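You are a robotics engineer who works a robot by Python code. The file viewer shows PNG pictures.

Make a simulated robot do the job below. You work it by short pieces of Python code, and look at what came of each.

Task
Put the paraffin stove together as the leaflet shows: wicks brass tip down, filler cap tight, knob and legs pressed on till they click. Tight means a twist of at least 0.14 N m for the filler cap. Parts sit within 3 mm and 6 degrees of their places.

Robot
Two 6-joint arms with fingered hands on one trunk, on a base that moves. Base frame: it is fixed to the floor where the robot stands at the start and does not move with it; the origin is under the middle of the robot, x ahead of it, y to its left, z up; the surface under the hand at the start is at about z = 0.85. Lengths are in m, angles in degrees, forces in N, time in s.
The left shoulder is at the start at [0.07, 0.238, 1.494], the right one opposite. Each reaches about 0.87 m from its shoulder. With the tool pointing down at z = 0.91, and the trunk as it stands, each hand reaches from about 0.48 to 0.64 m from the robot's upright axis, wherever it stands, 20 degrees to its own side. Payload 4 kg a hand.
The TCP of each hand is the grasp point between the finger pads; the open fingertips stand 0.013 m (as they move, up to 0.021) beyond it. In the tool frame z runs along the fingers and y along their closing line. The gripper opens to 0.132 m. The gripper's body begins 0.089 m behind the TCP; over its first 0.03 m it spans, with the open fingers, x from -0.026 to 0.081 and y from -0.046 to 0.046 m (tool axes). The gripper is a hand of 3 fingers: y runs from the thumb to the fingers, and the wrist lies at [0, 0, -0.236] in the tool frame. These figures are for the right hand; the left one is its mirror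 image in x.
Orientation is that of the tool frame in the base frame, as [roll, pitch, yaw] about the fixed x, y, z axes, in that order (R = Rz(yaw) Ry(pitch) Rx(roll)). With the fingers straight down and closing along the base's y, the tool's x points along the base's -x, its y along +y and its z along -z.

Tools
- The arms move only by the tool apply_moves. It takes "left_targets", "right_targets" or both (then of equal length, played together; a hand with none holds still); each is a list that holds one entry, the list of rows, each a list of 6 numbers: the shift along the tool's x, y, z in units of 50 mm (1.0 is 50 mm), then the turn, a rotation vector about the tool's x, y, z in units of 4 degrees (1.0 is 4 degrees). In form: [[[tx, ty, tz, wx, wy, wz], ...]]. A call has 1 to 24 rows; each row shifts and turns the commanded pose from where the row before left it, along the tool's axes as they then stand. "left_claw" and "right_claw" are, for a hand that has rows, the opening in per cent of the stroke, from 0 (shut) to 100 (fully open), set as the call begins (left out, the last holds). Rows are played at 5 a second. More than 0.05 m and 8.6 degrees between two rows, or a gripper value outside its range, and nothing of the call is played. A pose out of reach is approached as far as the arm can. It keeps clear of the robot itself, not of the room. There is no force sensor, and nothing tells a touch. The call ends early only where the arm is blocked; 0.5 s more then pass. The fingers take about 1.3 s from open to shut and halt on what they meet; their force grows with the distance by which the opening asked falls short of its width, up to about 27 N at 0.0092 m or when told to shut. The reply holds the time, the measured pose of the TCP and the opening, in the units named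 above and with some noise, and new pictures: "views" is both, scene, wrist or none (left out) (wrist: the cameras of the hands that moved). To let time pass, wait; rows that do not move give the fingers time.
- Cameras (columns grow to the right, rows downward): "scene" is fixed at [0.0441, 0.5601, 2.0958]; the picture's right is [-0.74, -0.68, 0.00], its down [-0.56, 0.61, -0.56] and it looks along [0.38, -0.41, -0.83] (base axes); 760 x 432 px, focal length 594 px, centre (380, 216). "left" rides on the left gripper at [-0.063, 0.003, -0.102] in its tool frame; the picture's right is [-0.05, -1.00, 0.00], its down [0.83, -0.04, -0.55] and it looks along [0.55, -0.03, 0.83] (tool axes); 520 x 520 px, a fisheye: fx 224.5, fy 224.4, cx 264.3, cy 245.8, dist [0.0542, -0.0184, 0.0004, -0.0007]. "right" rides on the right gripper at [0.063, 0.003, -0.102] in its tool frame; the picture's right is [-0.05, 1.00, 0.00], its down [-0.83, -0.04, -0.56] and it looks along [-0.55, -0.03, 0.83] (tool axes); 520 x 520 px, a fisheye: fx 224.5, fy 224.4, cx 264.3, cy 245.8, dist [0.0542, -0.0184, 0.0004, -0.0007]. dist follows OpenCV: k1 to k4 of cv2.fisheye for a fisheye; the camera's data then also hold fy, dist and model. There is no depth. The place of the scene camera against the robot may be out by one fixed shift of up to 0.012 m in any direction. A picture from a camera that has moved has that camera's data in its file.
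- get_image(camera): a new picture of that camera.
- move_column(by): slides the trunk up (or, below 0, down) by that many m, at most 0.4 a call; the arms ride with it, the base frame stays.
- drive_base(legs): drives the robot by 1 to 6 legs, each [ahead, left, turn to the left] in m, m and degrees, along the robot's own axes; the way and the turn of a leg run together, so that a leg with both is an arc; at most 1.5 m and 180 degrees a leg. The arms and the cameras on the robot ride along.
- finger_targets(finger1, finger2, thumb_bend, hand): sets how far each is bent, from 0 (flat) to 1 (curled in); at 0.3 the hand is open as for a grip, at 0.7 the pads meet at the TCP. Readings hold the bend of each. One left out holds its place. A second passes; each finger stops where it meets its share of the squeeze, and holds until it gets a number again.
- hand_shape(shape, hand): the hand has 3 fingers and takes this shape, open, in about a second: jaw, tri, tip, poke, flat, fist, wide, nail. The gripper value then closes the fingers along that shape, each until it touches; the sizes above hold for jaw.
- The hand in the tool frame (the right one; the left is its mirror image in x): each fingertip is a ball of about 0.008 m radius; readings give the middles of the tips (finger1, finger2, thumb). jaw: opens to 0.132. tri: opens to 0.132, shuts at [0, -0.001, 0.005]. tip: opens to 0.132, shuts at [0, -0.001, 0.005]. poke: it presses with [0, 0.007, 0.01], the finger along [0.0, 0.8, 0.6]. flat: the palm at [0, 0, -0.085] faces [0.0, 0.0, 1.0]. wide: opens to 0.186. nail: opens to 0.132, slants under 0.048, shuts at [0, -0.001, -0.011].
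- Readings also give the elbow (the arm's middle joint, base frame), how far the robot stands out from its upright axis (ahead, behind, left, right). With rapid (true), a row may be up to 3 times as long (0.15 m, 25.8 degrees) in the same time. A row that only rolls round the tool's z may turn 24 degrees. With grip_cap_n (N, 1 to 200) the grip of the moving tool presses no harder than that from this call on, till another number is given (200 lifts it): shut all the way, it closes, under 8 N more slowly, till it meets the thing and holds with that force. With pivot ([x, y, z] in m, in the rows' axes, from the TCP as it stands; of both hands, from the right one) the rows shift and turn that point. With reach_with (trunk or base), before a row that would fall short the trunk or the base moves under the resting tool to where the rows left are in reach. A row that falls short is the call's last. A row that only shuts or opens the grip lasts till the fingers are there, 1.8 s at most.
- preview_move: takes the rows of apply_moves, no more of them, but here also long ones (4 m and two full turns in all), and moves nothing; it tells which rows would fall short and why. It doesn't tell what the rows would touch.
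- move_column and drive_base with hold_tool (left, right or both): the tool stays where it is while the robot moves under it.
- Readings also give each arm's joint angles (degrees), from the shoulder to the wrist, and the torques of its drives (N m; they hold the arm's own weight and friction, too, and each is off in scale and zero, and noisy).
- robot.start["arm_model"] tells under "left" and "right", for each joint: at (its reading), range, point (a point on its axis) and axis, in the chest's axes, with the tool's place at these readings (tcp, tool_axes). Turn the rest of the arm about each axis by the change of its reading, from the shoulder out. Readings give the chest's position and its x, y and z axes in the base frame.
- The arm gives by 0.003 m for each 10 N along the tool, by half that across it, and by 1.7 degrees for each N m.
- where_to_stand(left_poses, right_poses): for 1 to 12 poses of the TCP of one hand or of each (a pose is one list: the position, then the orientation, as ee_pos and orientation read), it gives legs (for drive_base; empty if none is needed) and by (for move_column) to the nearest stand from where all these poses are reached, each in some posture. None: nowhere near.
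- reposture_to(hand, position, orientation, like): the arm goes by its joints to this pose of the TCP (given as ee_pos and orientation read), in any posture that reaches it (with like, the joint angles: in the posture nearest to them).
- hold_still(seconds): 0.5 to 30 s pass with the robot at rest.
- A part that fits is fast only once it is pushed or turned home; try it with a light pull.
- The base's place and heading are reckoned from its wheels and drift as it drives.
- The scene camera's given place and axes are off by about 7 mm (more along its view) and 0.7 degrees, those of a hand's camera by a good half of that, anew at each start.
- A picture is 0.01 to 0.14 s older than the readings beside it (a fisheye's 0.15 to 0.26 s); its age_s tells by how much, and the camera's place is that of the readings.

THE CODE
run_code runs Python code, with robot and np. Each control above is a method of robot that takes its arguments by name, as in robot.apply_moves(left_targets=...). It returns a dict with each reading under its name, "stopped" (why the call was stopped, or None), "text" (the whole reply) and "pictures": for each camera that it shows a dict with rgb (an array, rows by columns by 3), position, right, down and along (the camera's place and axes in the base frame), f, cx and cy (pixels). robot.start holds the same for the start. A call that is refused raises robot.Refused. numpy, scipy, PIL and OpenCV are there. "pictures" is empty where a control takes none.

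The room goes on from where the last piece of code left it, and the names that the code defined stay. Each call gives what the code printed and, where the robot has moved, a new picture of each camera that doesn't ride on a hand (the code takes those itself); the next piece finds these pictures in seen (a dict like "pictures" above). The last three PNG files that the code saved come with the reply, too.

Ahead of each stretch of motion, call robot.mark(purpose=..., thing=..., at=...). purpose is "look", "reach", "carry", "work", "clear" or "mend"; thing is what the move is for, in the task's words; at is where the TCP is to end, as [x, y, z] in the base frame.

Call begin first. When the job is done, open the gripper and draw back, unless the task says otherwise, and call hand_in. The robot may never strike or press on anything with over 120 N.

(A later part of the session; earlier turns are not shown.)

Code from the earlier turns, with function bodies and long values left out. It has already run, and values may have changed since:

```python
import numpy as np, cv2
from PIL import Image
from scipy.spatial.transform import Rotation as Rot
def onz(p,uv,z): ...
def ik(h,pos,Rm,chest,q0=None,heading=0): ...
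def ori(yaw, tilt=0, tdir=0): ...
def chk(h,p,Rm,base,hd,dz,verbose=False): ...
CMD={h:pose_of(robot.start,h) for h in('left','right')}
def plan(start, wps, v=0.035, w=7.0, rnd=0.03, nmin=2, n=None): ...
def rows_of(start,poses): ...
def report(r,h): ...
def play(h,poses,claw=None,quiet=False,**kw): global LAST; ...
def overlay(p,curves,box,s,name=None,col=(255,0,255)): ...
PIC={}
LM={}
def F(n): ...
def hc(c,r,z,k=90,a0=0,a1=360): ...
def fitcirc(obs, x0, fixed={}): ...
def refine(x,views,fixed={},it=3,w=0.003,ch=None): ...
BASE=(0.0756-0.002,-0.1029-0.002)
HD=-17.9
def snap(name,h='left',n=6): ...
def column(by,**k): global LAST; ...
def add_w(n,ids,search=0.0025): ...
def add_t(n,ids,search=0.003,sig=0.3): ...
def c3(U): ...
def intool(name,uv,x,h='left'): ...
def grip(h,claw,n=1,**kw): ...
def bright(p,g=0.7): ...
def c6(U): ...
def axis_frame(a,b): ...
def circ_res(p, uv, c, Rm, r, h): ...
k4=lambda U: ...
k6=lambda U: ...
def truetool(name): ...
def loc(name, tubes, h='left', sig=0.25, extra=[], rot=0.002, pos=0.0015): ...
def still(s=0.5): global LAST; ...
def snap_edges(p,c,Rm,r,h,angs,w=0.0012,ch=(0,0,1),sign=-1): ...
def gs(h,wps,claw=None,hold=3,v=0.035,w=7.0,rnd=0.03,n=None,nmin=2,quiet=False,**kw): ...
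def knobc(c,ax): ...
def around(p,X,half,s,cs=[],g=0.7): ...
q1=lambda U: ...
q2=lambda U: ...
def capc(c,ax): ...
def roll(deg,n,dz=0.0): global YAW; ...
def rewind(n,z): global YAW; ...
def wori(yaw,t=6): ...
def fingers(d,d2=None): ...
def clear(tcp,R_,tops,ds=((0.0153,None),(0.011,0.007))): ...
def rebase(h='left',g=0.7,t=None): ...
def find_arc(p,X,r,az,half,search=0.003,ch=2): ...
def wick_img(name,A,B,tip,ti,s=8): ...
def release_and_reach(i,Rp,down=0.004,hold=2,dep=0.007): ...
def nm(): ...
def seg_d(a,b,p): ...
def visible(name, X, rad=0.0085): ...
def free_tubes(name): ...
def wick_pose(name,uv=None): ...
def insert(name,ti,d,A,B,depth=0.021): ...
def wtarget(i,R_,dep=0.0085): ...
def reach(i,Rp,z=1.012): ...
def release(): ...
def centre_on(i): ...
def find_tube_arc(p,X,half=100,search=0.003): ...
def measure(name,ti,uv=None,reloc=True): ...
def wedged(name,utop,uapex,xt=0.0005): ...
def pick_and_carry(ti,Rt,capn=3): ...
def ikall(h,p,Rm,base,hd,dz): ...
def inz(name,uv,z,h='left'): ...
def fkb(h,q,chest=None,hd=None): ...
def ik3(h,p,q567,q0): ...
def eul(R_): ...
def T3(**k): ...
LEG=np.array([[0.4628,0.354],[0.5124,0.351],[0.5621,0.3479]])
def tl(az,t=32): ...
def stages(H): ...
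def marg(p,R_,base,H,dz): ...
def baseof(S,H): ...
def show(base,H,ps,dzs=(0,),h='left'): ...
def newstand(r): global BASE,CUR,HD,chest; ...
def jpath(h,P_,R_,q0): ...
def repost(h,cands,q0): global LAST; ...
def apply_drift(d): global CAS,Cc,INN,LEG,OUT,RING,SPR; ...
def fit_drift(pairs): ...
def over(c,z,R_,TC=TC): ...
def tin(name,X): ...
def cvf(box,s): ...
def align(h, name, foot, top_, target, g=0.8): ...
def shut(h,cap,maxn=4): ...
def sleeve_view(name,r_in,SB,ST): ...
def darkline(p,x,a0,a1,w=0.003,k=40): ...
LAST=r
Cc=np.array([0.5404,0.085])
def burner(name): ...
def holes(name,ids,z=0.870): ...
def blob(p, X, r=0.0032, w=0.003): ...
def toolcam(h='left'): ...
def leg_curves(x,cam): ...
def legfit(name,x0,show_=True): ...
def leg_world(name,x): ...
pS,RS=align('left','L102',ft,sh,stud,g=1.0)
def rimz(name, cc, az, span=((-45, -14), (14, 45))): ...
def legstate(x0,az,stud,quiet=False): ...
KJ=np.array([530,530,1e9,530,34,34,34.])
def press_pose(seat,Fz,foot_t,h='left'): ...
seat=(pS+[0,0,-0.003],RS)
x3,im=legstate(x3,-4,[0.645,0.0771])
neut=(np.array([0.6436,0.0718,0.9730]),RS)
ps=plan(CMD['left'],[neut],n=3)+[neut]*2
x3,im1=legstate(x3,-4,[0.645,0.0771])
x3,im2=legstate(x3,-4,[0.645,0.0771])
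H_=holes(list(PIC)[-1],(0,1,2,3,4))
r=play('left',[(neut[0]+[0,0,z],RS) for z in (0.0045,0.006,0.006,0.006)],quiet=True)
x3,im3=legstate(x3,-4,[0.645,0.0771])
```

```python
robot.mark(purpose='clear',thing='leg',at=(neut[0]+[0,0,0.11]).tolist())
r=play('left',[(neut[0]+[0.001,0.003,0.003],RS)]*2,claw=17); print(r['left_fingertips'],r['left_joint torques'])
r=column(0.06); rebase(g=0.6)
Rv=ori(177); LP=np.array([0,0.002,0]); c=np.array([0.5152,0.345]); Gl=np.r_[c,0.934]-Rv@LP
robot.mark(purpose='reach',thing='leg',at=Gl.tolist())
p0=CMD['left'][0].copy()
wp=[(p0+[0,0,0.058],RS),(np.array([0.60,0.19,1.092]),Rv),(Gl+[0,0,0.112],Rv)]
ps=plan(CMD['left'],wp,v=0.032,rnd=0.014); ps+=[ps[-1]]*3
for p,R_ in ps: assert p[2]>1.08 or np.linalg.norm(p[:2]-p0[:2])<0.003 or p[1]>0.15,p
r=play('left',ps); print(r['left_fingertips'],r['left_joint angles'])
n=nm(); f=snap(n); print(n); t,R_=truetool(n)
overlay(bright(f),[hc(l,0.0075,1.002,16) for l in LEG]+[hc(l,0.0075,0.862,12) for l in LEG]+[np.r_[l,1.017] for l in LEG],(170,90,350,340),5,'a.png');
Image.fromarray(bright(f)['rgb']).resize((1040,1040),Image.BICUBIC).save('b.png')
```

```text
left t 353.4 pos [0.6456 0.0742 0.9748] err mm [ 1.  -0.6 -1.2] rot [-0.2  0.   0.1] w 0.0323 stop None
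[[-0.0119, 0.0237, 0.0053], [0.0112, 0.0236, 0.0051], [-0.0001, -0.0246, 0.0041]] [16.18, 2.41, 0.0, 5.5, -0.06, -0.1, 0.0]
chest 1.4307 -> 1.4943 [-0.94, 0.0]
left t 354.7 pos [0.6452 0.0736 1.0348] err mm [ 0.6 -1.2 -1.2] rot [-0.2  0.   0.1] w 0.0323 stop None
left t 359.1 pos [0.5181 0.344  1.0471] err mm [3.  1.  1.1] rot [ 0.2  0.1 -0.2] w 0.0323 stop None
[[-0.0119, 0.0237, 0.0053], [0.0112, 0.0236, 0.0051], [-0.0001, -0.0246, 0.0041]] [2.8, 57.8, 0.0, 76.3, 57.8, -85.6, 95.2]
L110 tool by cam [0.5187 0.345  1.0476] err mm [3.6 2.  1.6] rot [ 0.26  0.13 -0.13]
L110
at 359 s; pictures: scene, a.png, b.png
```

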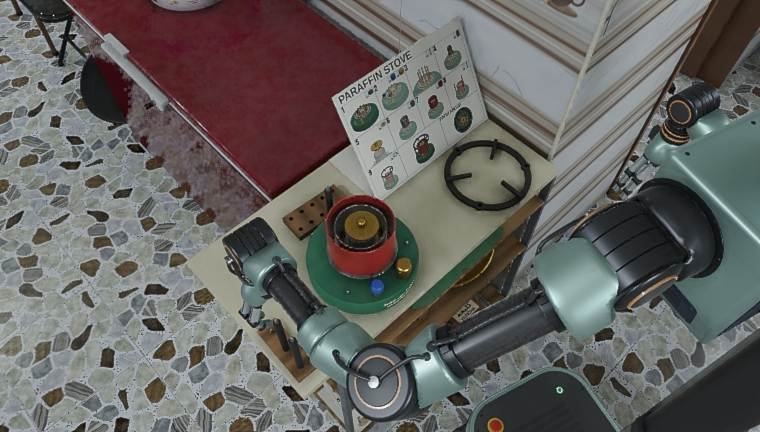

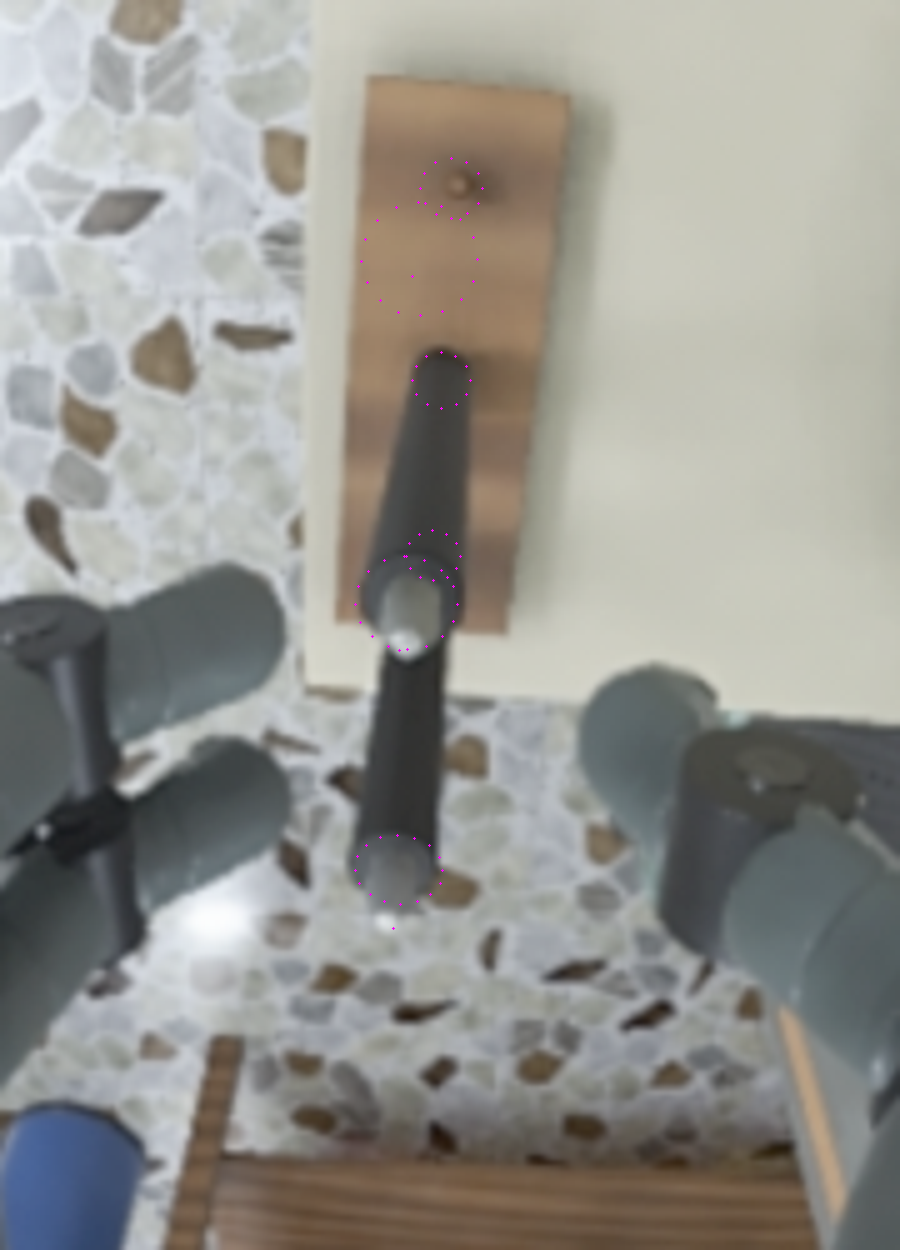

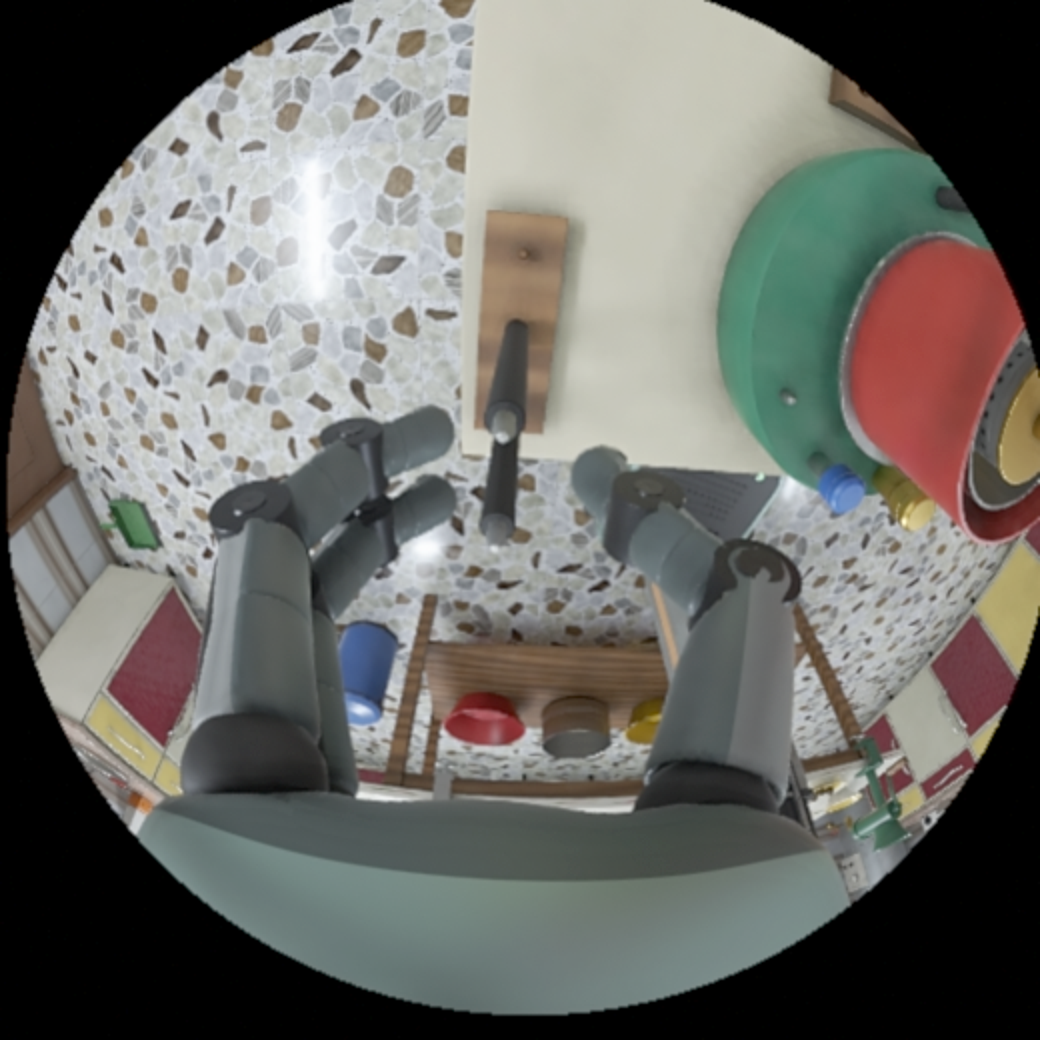

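```python
cv=cvf((170,90),5); c=onz(f,cv((412,596)),1.002); c2=onz(f,cv((441,376)),0.862); print(c,c2, onz(f,cv((394,866)),1.002))
Gl=np.r_[(c[:2]+c2[:2])/2,0.9335]-Rv@LP
rebase(g=0.8,t=truetool('L110')[0])
r=gs('left',[(Gl+[0,0,0.095],Rv),(Gl+[0,0,0.006],Rv)],v=0.028,rnd=0.005,hold=0,quiet=True)
r=play('left',[(Gl+[0,0,z],Rv) for z in (0.002,0)],claw=13); print(r['left_joint torques'])
r,g=shut('left',14); print(r['left_fingertips'],r['left_width'])
n=nm(); f=snap(n); print(n); x4,im=legfit(n,[0.0,0.002,0.0716,0.0,0.01]); Image.fromarray(im).save('a.png')
SC=np.array([0.4817,-0.0024,0.905]); print(LM['studB'],LM['studC'])
```

```text
[0.5169 0.3492 1.002 ] [0.5168 0.3501 0.862 ] [0.467  0.3539 1.002 ]
left t 361.7 pos [0.516  0.3461 0.933 ] err mm [-0.8 -1.5 -0.5] rot [ 0.2  0.1 -0.2] w 0.0243 stop None
[8.09, 11.78, 0.14, 3.94, -0.1, 0.0, 0.04]
gap 0.0219 363.2
[[-0.0123, 0.0085, 0.0049], [0.0123, 0.0107, 0.0056], [0.0004, -0.0123, 0.0047]] 0.0068
L111 tool by cam [0.516  0.3465 0.9329] err mm [-0.8 -1.1 -0.6] rot [ 0.22  0.16 -0.2 ]
L111
L111 foot in tool mm [-0.2  1.  69.9] lean deg x,y [0.3 0.7] sd [0.2 0.1 0.2] rms px 0.17
[0.4943 0.1785 0.9151] [ 0.482  -0.0023  0.9147]
at 363 s; pictures: scene, a.png
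```

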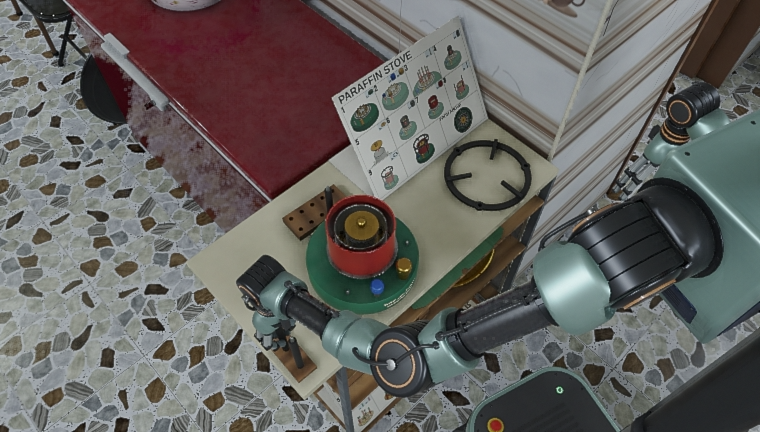

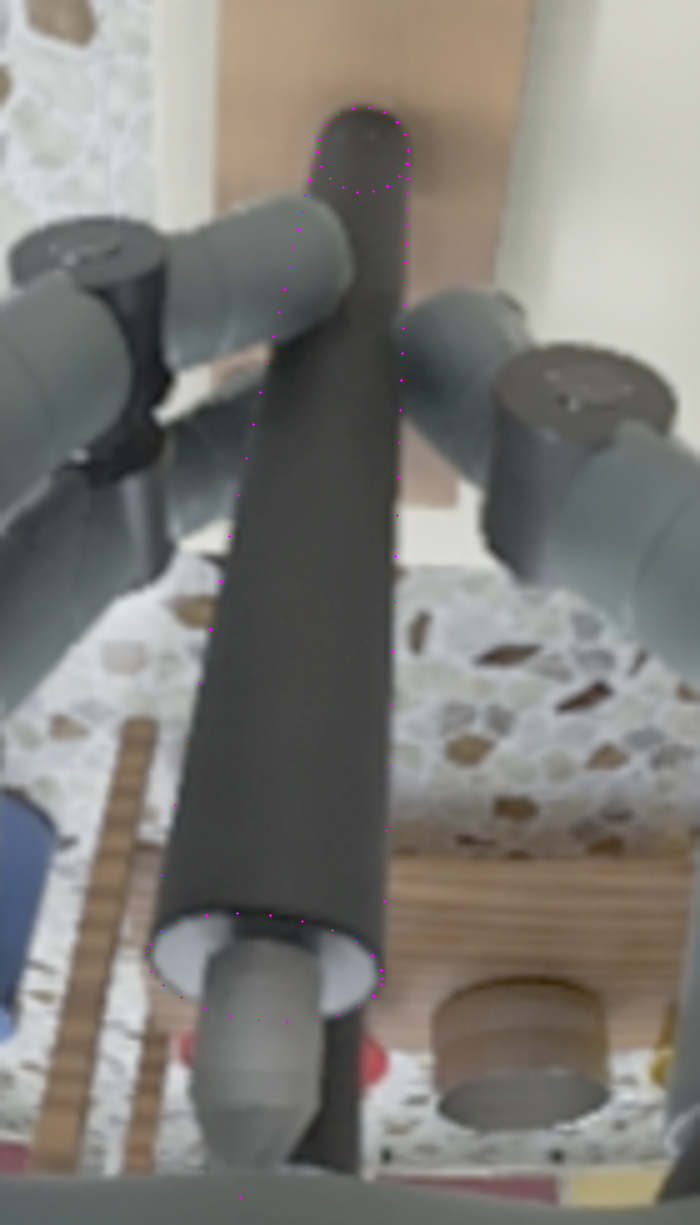

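```python
robot.mark(purpose='carry',thing='leg',at=[SC[0],SC[1],0.975])
p0=CMD['left'][0].copy(); Rc3=ori(57); hv=SC+[0,0,0.053]-Rc3@x4[:3]
ps=[(p0+[0,0,z],Rv) for z in (0.001,0.005,0.013)]
wp=[(p0+[0,0,0.04],Rv),(np.array([0.495,0.275,1.02]),ori(165)),(np.array([0.435,0.17,1.046]),ori(122)),(np.array([0.418,0.07,1.046]),ori(88)),(np.array([0.452,0.004,1.043]),ori(64)),(hv,Rc3)]
ps+=plan(ps[-1],wp,v=0.034,w=7.5,rnd=0.03); ps+=[ps[-1]]*3; print(len(ps))
for p,R_ in ps:
    ft=p+R_@x4[:3]; rr=np.linalg.norm(p[:2]-Cc); d1=np.linalg.norm(p[:2]-[0.467,0.354])
    m,q,_=chk('left',p,R_,BASE,HD,0)
    if m<4 or rr<0.103 or (min(np.linalg.norm(ft[:2]-LM[k][:2]) for k in('neck','spindle'))<0.036 and ft[2]<0.968): print('!',p,rr,ft[2],q.round())
print(robot.preview_move(left_targets=[rows_of(CMD['left'],ps[:24])])['text'], np.abs(np.array(rows_of(CMD['left'],ps))[:,5]).max()*4)
```

```text
28
! [0.4228 0.0697 1.0457] 0.11853785779047639 0.9757323514173358 [   3.   16.    0.  110.   17. -112.   23.]
! [0.4287 0.0498 1.0451] 0.11711319047960642 0.9751182907877828 [   5.   11.    0.  108.   12. -113.   14.]
! [0.4385 0.0302 1.0442] 0.1156988410350269 0.9742460953485553 [   8.    7.    0.  105.    8. -113.    5.]
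! [0.4497 0.0104 1.0427] 0.11742877599737395 0.9727807976595598 [  11.    4.    0.  101.    4. -112.   -3.]
every row is in reach
left fingertips at the last pose, as now bent (base frame): [[0.477, -0.017, 1.025], [0.491, 0.002, 1.025], [0.465, 0.004, 1.026]] 7.160043889351759
at 363 s; pictures: scene
```

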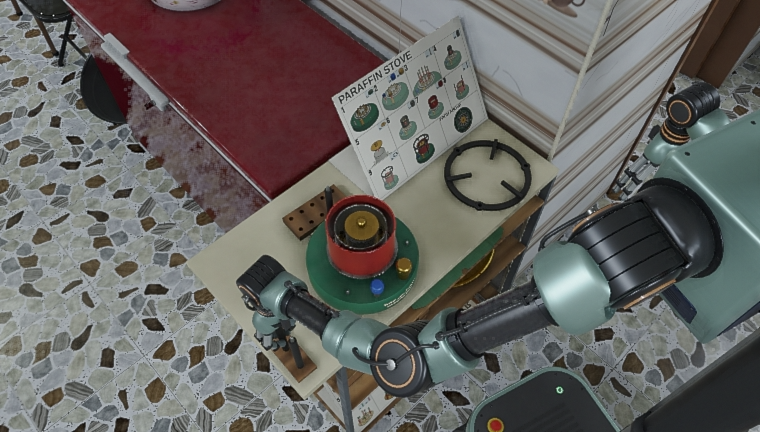

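```python
ps=[(p0+[0,0,z],Rv) for z in (0.001,0.005,0.013)]
wp=[(p0+[0,0,0.04],Rv),(np.array([0.495,0.275,1.02]),ori(165)),(np.array([0.433,0.17,1.044]),ori(122,2,-10)),(np.array([0.414,0.07,1.044]),ori(88,2.5,-15)),(np.array([0.448,0.002,1.042]),ori(64,2.5,-15)),(hv,Rc3)]
ps+=plan(ps[-1],wp,v=0.036,w=7.8,rnd=0.03); ps+=[ps[-1]]*3; print(len(ps))
r=play('left',ps,quiet=True); report(r,'left'); print(r['left_fingertips'],r['left_joint angles'],r['left_joint torques'])
n=nm(); f=snap(n); print(n); x4,im=legfit(n,x4); Image.fromarray(im).save('a.png')
overlay(bright(f),[np.r_[SC[:2],z] for z in (0.905,0.917)]+[hc(Cc,0.080,0.9343,80)],(200,120,320,230),9,'b.png');
```

```text
28
left t 369.9 pos [ 0.479  -0.0021  1.0276] err mm [-2.  -0.4 -0.3] rot [-0.3  0.2  0.2] w 0.0066 stop None
[[-0.0123, 0.0085, 0.0049], [0.0122, 0.0098, 0.0049], [0.0003, -0.0111, 0.0027]] [15.1, 4.0, 0.0, 93.4, 4.4, -108.3, -12.5] [10.18, 0.58, 0.02, 5.8, -0.07, 0.01, 0.02]
L112 tool by cam [ 0.4796 -0.0026  1.0284] err mm [-1.4 -1.   0.4] rot [-0.18 -0.04  0.12]
L112
L112 foot in tool mm [-0.6 -0.2 70. ] lean deg x,y [0.4 2. ] sd [0.3 0.2 0.3] rms px 0.48
at 370 s; pictures: scene, a.png, b.png
```

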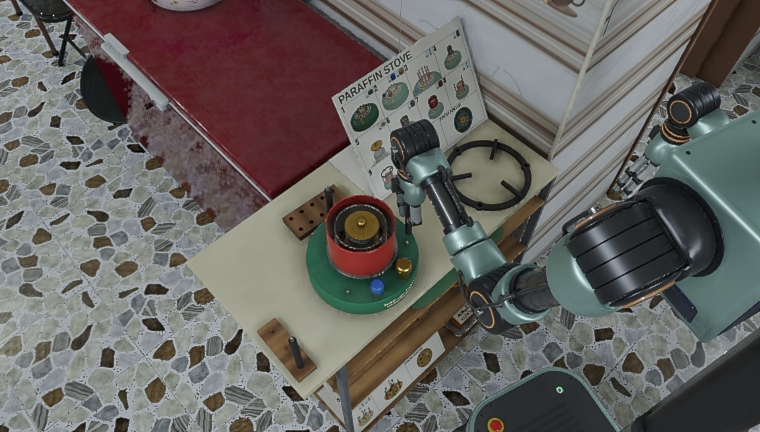

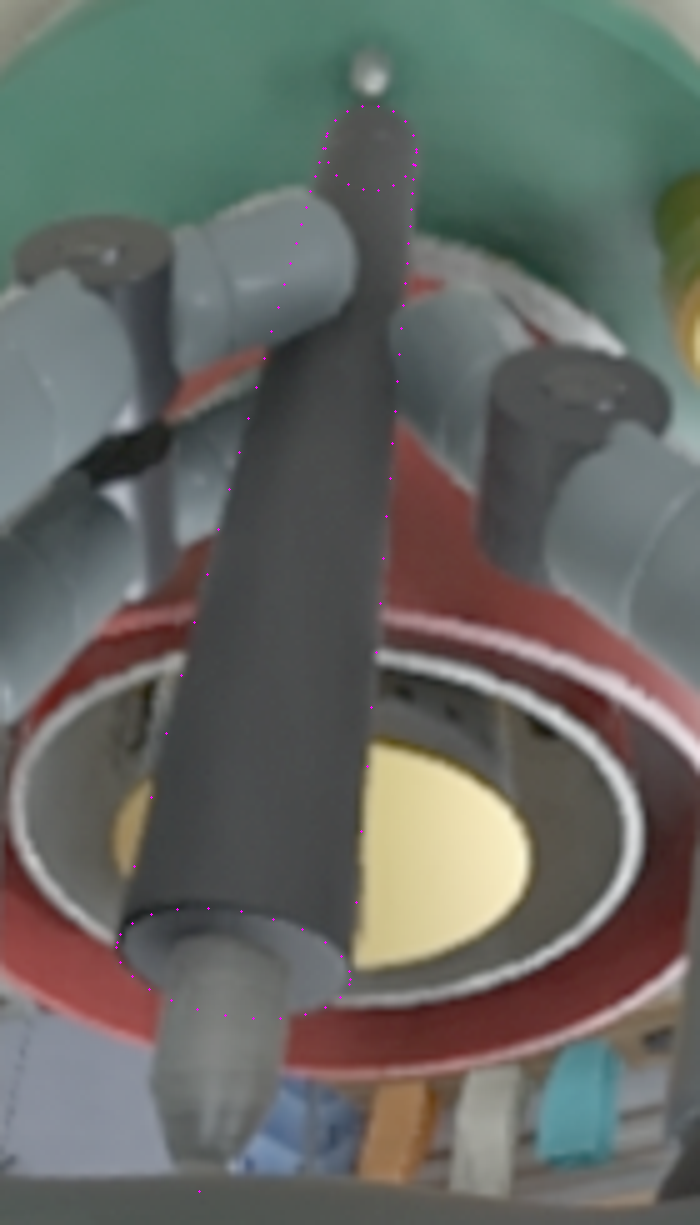

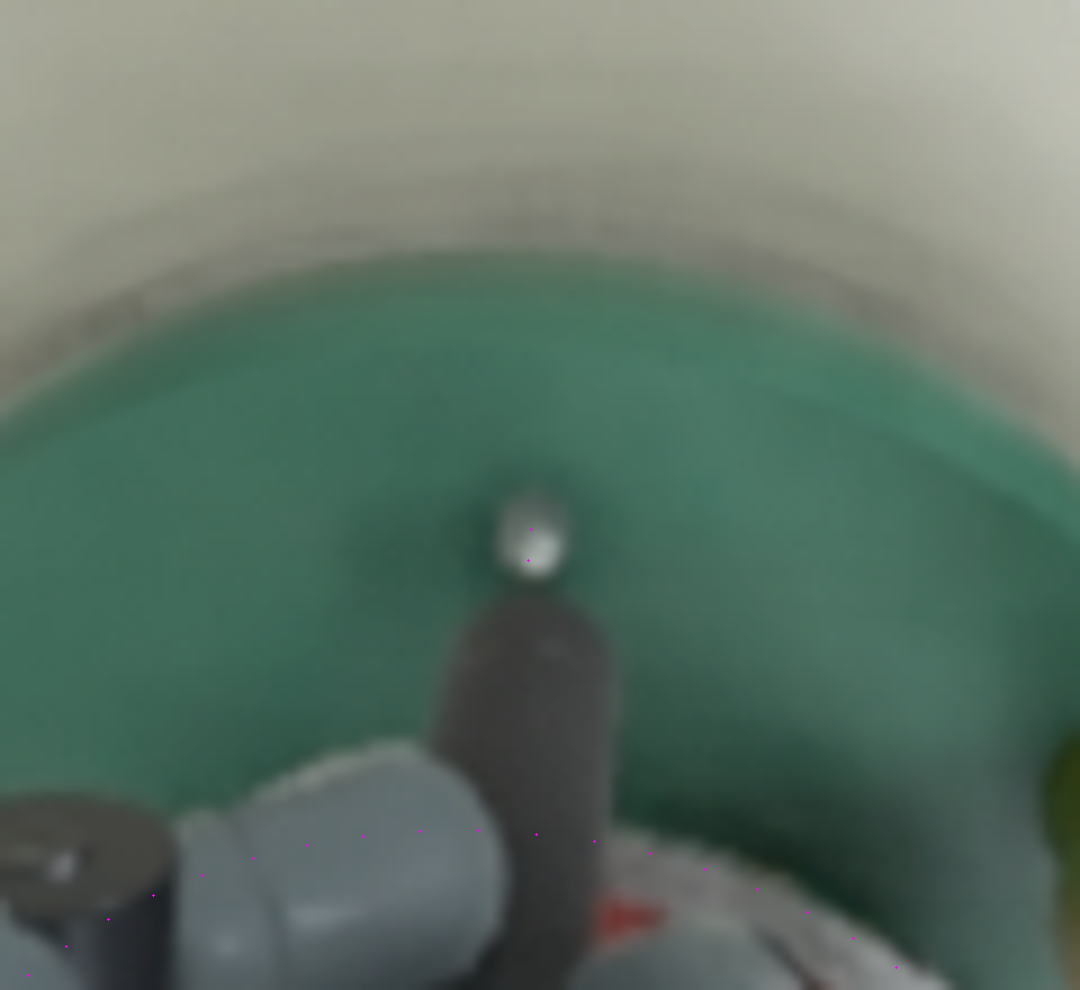

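```python
cv=cvf((200,120),9); a=onz(f,cv((533,553)),0.917); b=onz(f,cv((533,522)),0.905); print(a,b)
stud=np.r_[(a[:2]+b[:2])/2,0.9048]
ft,sh=leg_world('L112',x4); print(ft,sh)
pS,RS=align('left','L112',ft,sh,stud,g=0.9); print(pS,pS-CMD['left'][0])
r=gs('left',[(pS+[0,0,0.035],RS),(pS+[0,0,0.018],RS)],v=0.014,w=2.2,hold=0,quiet=True,rnd=0.004)
r=play('left',[(pS+[0,0,z],RS) for z in (0.015,0.012,0.0085,0.006,0.006,0.006)]); print(r['left_fingertips'],r['left_joint angles'])
x4,im=legstate(x4,236,[0.482,-0.0023]); Image.fromarray(im).save('a.png')
```

```text
[ 0.4808 -0.0028  0.917 ] [ 0.4811 -0.0031  0.905 ]
[ 0.4792 -0.0033  0.9584] [ 0.4838 -0.0046  1.0983]
[ 0.4795 -0.0015  0.9747] [-0.0003  0.001  -0.0536]
left t 372.4 pos [0.4794 0.0004 0.9813] err mm [-0.1  1.9  0.6] rot [-0.   0.1  0.2] w 0.0066 stop None
[[-0.0122, 0.0079, 0.0055], [0.0122, 0.0098, 0.0049], [0.0003, -0.0111, 0.0027]] [12.5, 3.8, 0.0, 88.1, 3.7, -98.8, -13.0]
L113 foot in tool mm [-1.7 -0.  71.1] lean deg x,y [2.2 2. ] sd [0.2 0.1 0.3] rms px 0.35
  foot [ 0.4811 -0.0018  0.9102] top-foot mm [3.1 3. ] rim z 1.0302 shoulder over rim mm 20.0 hand over aim mm 0.6 torques [10.23, 1.16, 0.17, 5.98, -0.13, 0.04, 0.04]
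at 372 s; pictures: scene, a.png
```

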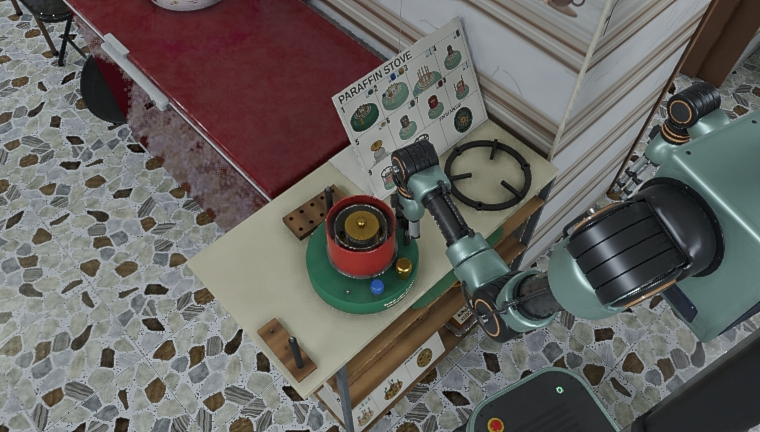

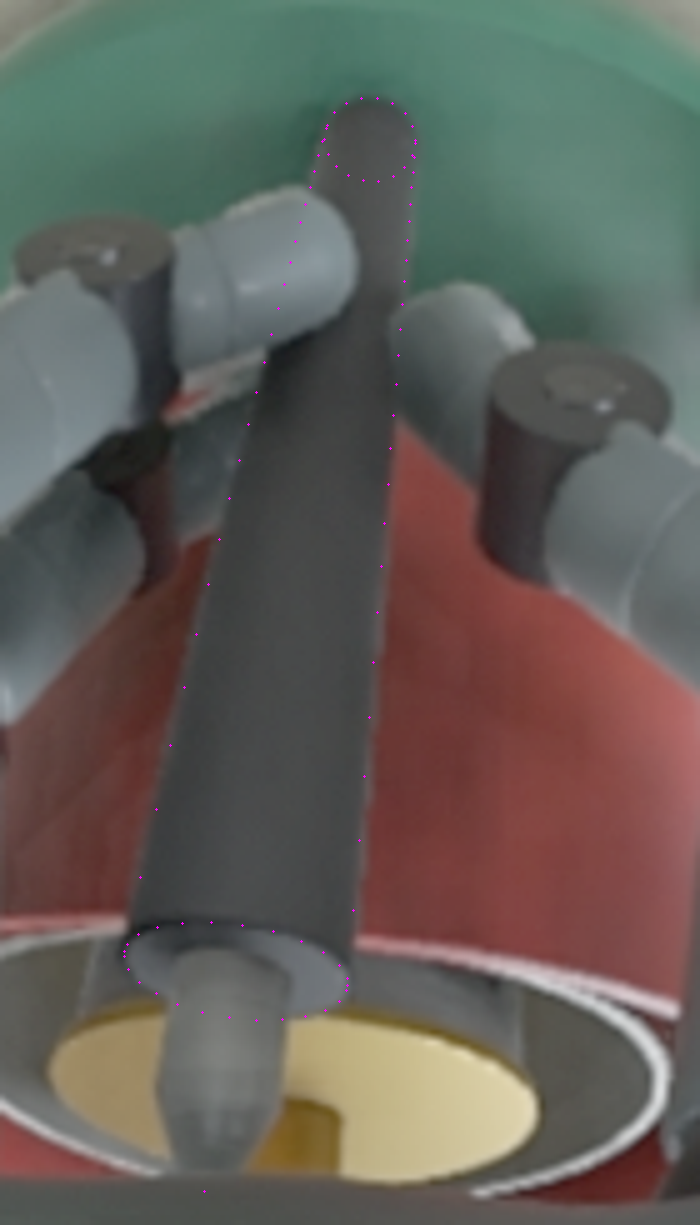

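```python
robot.mark(purpose='work',thing='leg',at=pS.tolist())
ft,sh=leg_world('L113',x4)
pS,RS=align('left','L113',ft,sh,np.r_[ft[:2]+[-0.0002,-0.0003],0.9048],g=0.9); print(pS)
r=play('left',[(pS+[0,0,z],RS) for z in (0.0045,0.002,-0.001,-0.005,-0.009,-0.012,-0.014,-0.014,-0.014)]); print(r['left_fingertips'])
x4,im=legstate(x4,236,[0.482,-0.0023]); Image.fromarray(im).save('a.png')
```

```text
[ 0.4783 -0.0018  0.9757]
left t 374.3 pos [ 0.478  -0.0026  0.9722] err mm [-0.3 -0.8 10.5] rot [-0.2 -0.5  0.1] w 0.0094 stop None
[[-0.012, 0.0061, 0.0028], [0.0125, 0.0101, 0.004], [0.0003, -0.0111, 0.0027]]
L114 foot in tool mm [-1.1 -1.4 68.1] lean deg x,y [1.9 3.1] sd [0.2 0.2 0.2] rms px 0.38
  foot [ 0.4806 -0.003   0.9049] top-foot mm [ 0.7 -1.3] rim z 1.0297 shoulder over rim mm 15.2 hand over aim mm 11.3 torques [2.61, -0.61, 0.02, -0.27, 0.26, 0.51, 0.03]
at 374 s; pictures: scene, a.png
```

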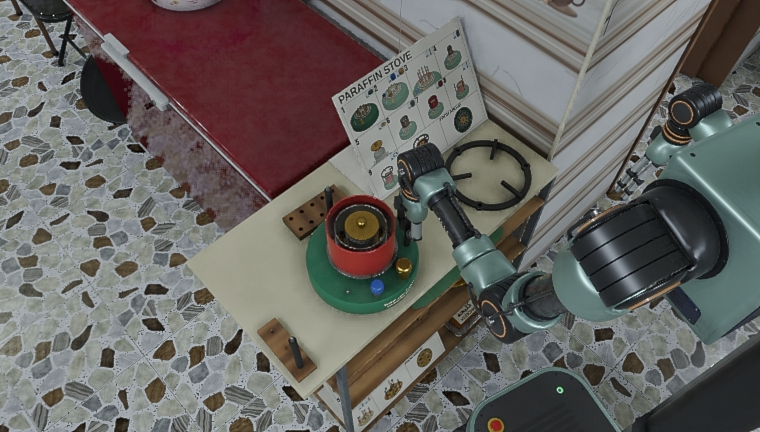

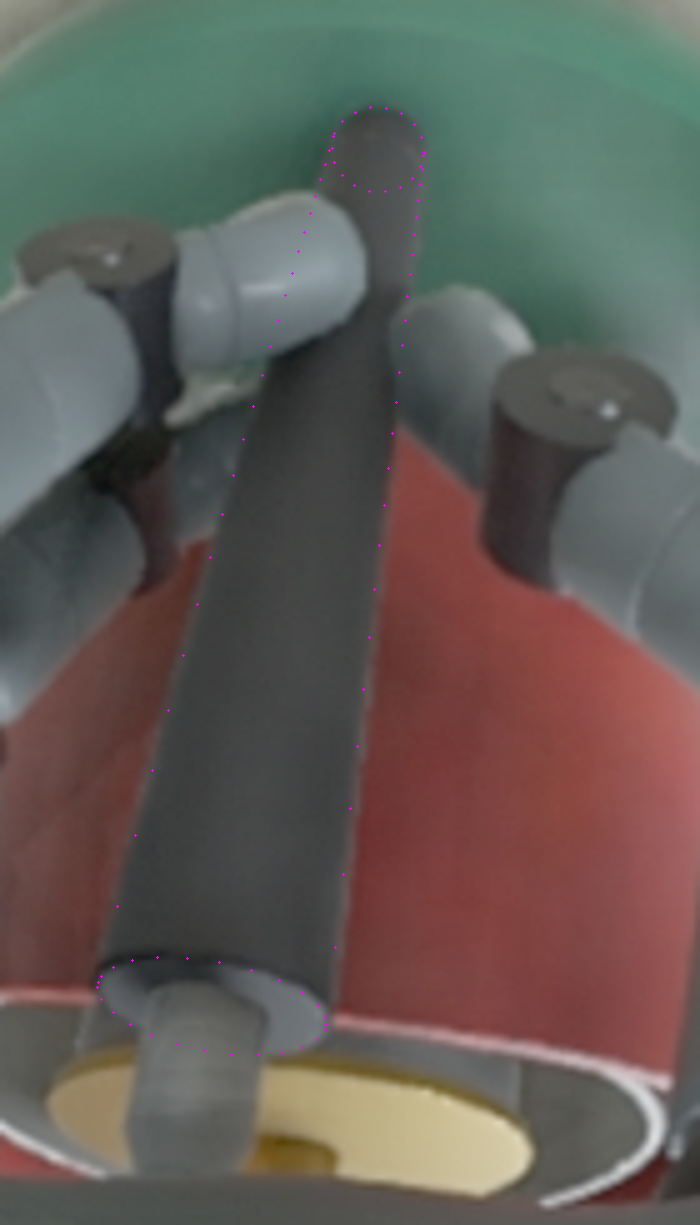

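```python
r=play('left',[(pS+[0,0,z],RS) for z in (-0.016,-0.018,-0.018)]); print(r['left_joint torques'])
zn=-0.0008   # where the load is off, from the first leg: 2 mm above the pressed height
r=play('left',[(pS+[0,0,z],RS) for z in (-0.012,-0.005,zn,zn+0.0015,zn+0.002,zn+0.002,zn+0.002)]); print(r['left_fingertips'])
x4,im=legstate(x4,236,[0.482,-0.0023]); Image.fromarray(im).save('a.png')
```

```text
left t 375.0 pos [ 0.4792 -0.0034  0.9702] err mm [ 0.9 -1.6 12.5] rot [-0.1 -0.6  0.2] w 0.0092 stop None
[2.02, -1.33, 0.09, -1.69, 0.35, 0.82, 0.02]
left t 376.5 pos [ 0.4781 -0.0035  0.9744] err mm [-0.2 -1.7 -2.5] rot [-0.2  0.2  0.1] w 0.0072 stop None
[[-0.0119, 0.0071, 0.0039], [0.0126, 0.0102, 0.0049], [-0.0006, -0.0118, 0.0032]]
L115 foot in tool mm [-1.1 -0.4 68.9] lean deg x,y [1.9 2. ] sd [0.2 0.2 0.2] rms px 0.29
  foot [ 0.4807 -0.0032  0.9055] top-foot mm [ 0.3 -0. ] rim z 1.0304 shoulder over rim mm 15.1 hand over aim mm -2.6 torques [12.77, -0.28, 0.28, 7.6, 0.24, 0.18, -0.02]
at 377 s; pictures: scene, a.png
```

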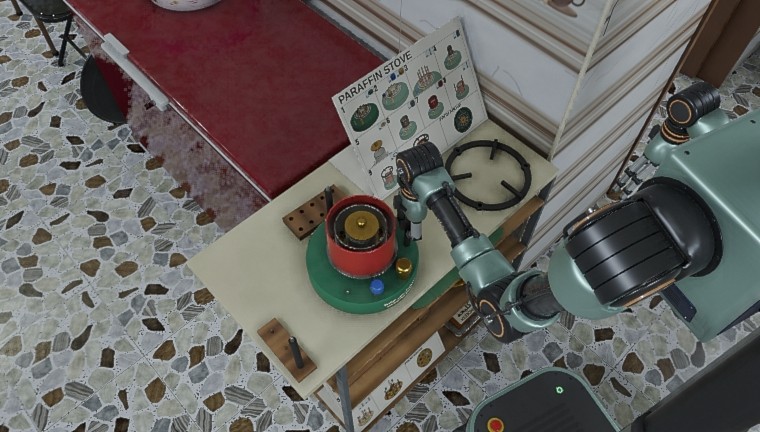

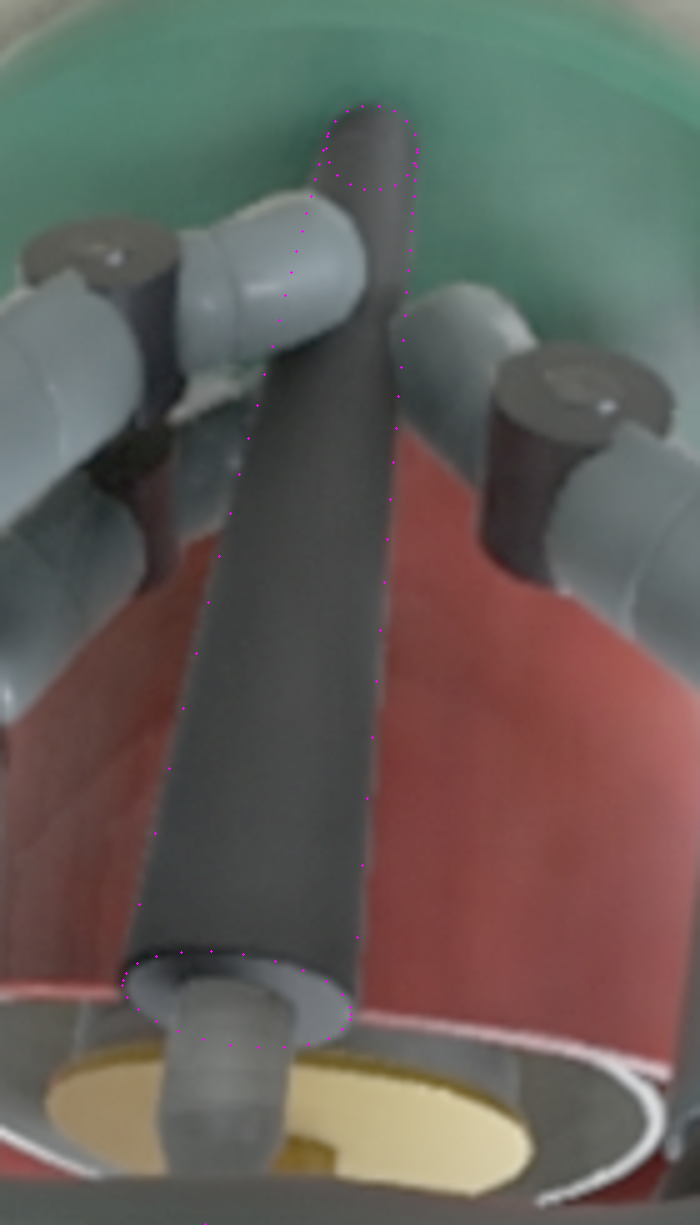

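```python
robot.mark(purpose='clear',thing='leg',at=(pS+[0,0,0.105]).tolist())
r=play('left',[(pS+[0,-0.0005,zn],RS)]*2,claw=17,quiet=True); print(r['left_fingertips'],r['left_joint torques'])
Rv=ori(-45); c=np.array([0.467,0.3535]); Gl=np.r_[c,0.934]-Rv@LP
robot.mark(purpose='reach',thing='leg',at=Gl.tolist())
p0=CMD['left'][0].copy()
wp=[(p0+[0,0,0.05],RS),(p0+[0,0,0.112],ori(57,7,-15)),(np.array([0.475,0.15,1.08]),ori(12,6,0)),(Gl+[0,0,0.112],Rv)]
ps=plan(CMD['left'],wp,v=0.036,w=7.8,rnd=0.014); ps+=[ps[-1]]*3; print(len(ps))
for p,R_ in ps:
    assert p[2]>1.076 or np.linalg.norm(p[:2]-p0[:2])<0.003 or p[1]>0.08,p
    m,q,_=chk('left',p,R_,BASE,HD,0)
    if m<3: print('!',p,q.round())
print(robot.preview_move(left_targets=[rows_of(CMD['left'],ps[:24])])['text'])
r=play('left',ps); print(r['left_fingertips'],r['left_joint angles'])
n=nm(); f=snap(n); print(n); t,R_=truetool(n)
overlay(bright(f),[hc(c,0.0075,1.002,16),hc(c,0.0075,0.862,12),np.r_[c,1.017]],(190,120,330,260),7,'a.png');
Image.fromarray(bright(f)['rgb']).resize((1040,1040),Image.BICUBIC).save('b.png')
```

```text
[[-0.0118, 0.0201, 0.005], [0.0118, 0.022, 0.0056], [-0.0002, -0.0233, 0.0041]] [9.68, 0.5, -0.11, 5.42, -0.04, -0.05, 0.05]
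23
! [0.4782 0.0041 1.0852] [  14.    4.    0.  106.    4. -112.  -14.]
! [0.4776 0.029  1.0855] [  12.    9.    0.  107.    9. -113.  -20.]
! [0.4706 0.2883 1.0571] [ 46.  49.   0.   2.  57. -87. 172.]
! [0.4697 0.3149 1.0526] [ 48.  49.   0.   2.  50. -87. 172.]
! [0.469  0.3371 1.0489] [ 49.  50.   0.   2.  45. -87. 172.]
! [0.4686 0.3505 1.0467] [ 50.  50.   0.   2.  42. -86. 172.]
! [0.4684 0.3549 1.046 ] [ 50.  50.   0.   2.  41. -86. 172.]
! [0.4684 0.3549 1.046 ] [ 50.  50.   0.   2.  41. -86. 172.]
! [0.4684 0.3549 1.046 ] [ 50.  50.   0.   2.  41. -86. 172.]
! [0.4684 0.3549 1.046 ] [ 50.  50.   0.   2.  41. -86. 172.]
every row is in reach
left fingertips at the last pose, as now bent (base frame): [[0.445, 0.348, 1.04], [0.461, 0.329, 1.04], [0.485, 0.371, 1.041]]
left t 382.9 pos [0.4689 0.3517 1.0463] err mm [ 0.5 -3.2  0.3] rot [0.1 0.1 0.2] w 0.0326 stop None
[[-0.0122, 0.0233, 0.0052], [0.0115, 0.0242, 0.0049], [-0.0003, -0.0254, 0.0045]] [-18.7, 73.1, 0.0, 87.0, 74.0, -70.6, -117.8]
L116 tool by cam [0.468  0.3531 1.0461] err mm [-0.4 -1.8  0.1] rot [0.04 0.24 0.26]
L116
at 383 s; pictures: scene, a.png, b.png
```

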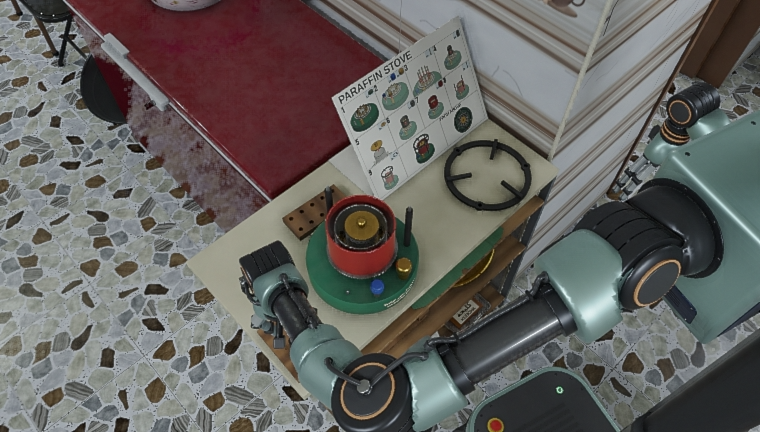

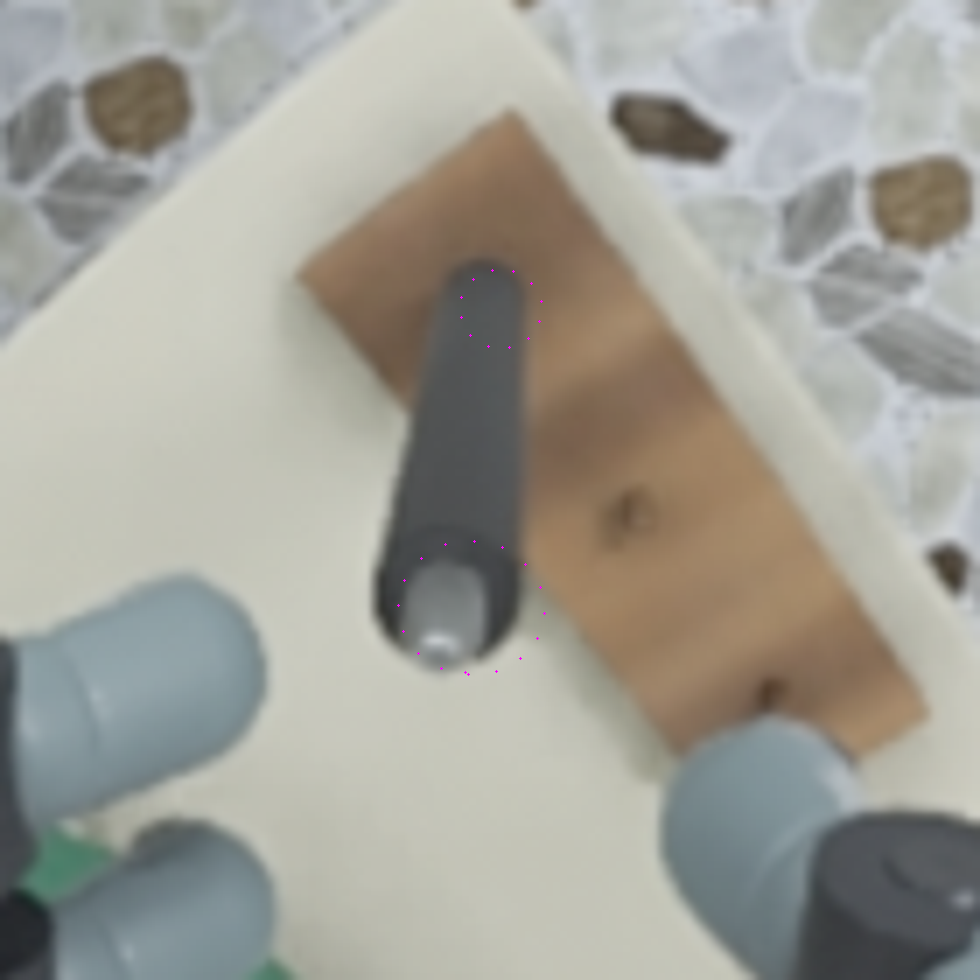

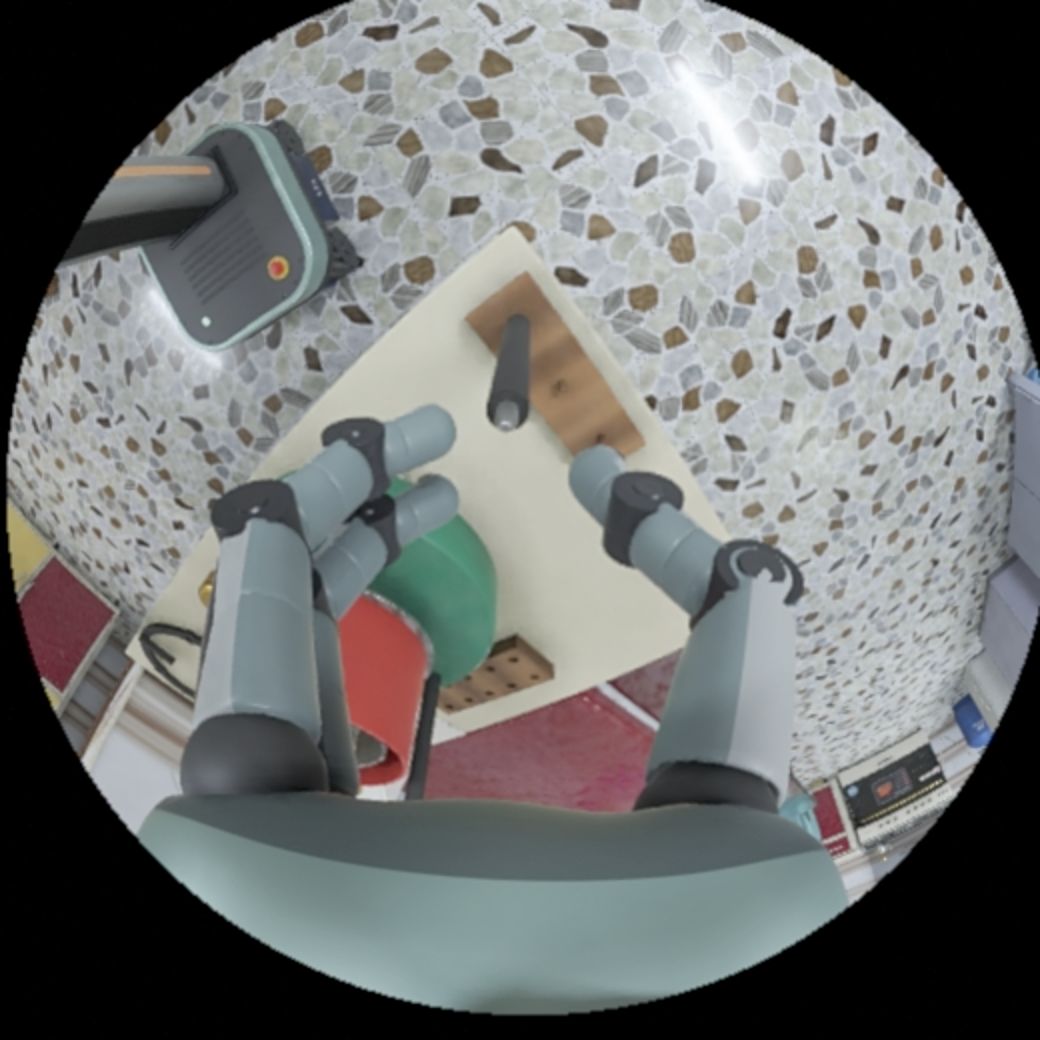

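```python
cv=cvf((190,120),7); c=onz(f,cv((447,594)),1.002); c2=onz(f,cv((484,298)),0.862); print(c,c2)
LP=np.array([0,0.003,0]); Gl=np.r_[(c[:2]+c2[:2])/2,0.9335]-Rv@LP
rebase(g=0.8,t=truetool('L116')[0])
r=gs('left',[(Gl+[0,0,0.095],Rv),(Gl+[0,0,0.006],Rv)],v=0.028,rnd=0.005,hold=0,quiet=True)
r=play('left',[(Gl+[0,0,z],Rv) for z in (0.002,0)],claw=13); print(r['left_joint torques'])
r,g=shut('left',14); print(r['left_fingertips'],r['left_width'])
n=nm(); f=snap(n); print(n); x5,im1=legfit(n,[0.0,0.002,0.0706,0.0,0.01])
assert 0.018<g<0.0245 and np.degrees(np.abs(x5[3:]).max())<5
SBs=np.array([0.4938,0.1783,0.905])
robot.mark(purpose='carry',thing='leg',at=[SBs[0],SBs[1],0.975])
p0=CMD['left'][0].copy(); Rb=ori(-63); hv=SBs+[0,0,0.053]-Rb@x5[:3]
ps=[(p0+[0,0,z],Rv) for z in (0.001,0.005,0.013)]
ps+=plan(ps[-1],[(p0+[0,0,0.04],Rv),(hv+[-0.012,0.06,0.003],ori(-60)),(hv,Rb)],v=0.03,rnd=0.03); ps+=[ps[-1]]*3; print(len(ps))
r=play('left',ps); print(r['left_fingertips'],r['left_joint angles'],r['left_joint torques'])
n=nm(); f=snap(n); print(n); x5,im=legfit(n,x5); Image.fromarray(np.hstack([im1,im])).save('a.png')
overlay(bright(f),[np.r_[SBs[:2],z] for z in (0.905,0.917)]+[hc(Cc,0.080,0.9343,80)],(200,120,320,230),9,'b.png');
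```

```text
[0.4642 0.3528 1.002 ] [0.4634 0.3526 0.862 ]
left t 385.6 pos [0.4649 0.3538 0.9332] err mm [-1.  -1.  -0.3] rot [0.1 0.1 0.2] w 0.0221 stop None
[6.39, 12.24, 0.07, 3.11, -0.16, -0.19, 0.07]
gap 0.0221 387.1
[[-0.0113, 0.0103, 0.0045], [0.0119, 0.009, 0.0053], [0.0001, -0.0125, 0.0035]] 0.0071
L117 tool by cam [0.4658 0.3539 0.9333] err mm [-0.1 -1.  -0.2] rot [0.02 0.17 0.33]
L117
L117 foot in tool mm [ 0.2 -0.8 70.2] lean deg x,y [-0.8  1.9] sd [0.2 0.1 0.2] rms px 0.14
16
left t 390.4 pos [0.492  0.1767 1.0285] err mm [-1.  -1.4  0.3] rot [ 0.   0.4 -0.1] w 0.0059 stop None
[[-0.012, 0.0087, 0.0057], [0.0119, 0.009, 0.0053], [0.0001, -0.0104, 0.0038]] [6.4, 36.1, 0.0, 93.4, 36.4, -99.5, -131.1] [8.41, 7.93, 0.16, 4.2, -0.04, -0.01, 0.0]
L118 tool by cam [0.4934 0.178  1.0301] err mm [ 0.4 -0.1  1.9] rot [-0.06  0.42 -0.18]
L118
L118 foot in tool mm [-1.9 -1.4 70.5] lean deg x,y [1.1 2.9] sd [0.2 0.1 0.2] rms px 0.32
at 390 s; pictures: scene, a.png, b.png
```

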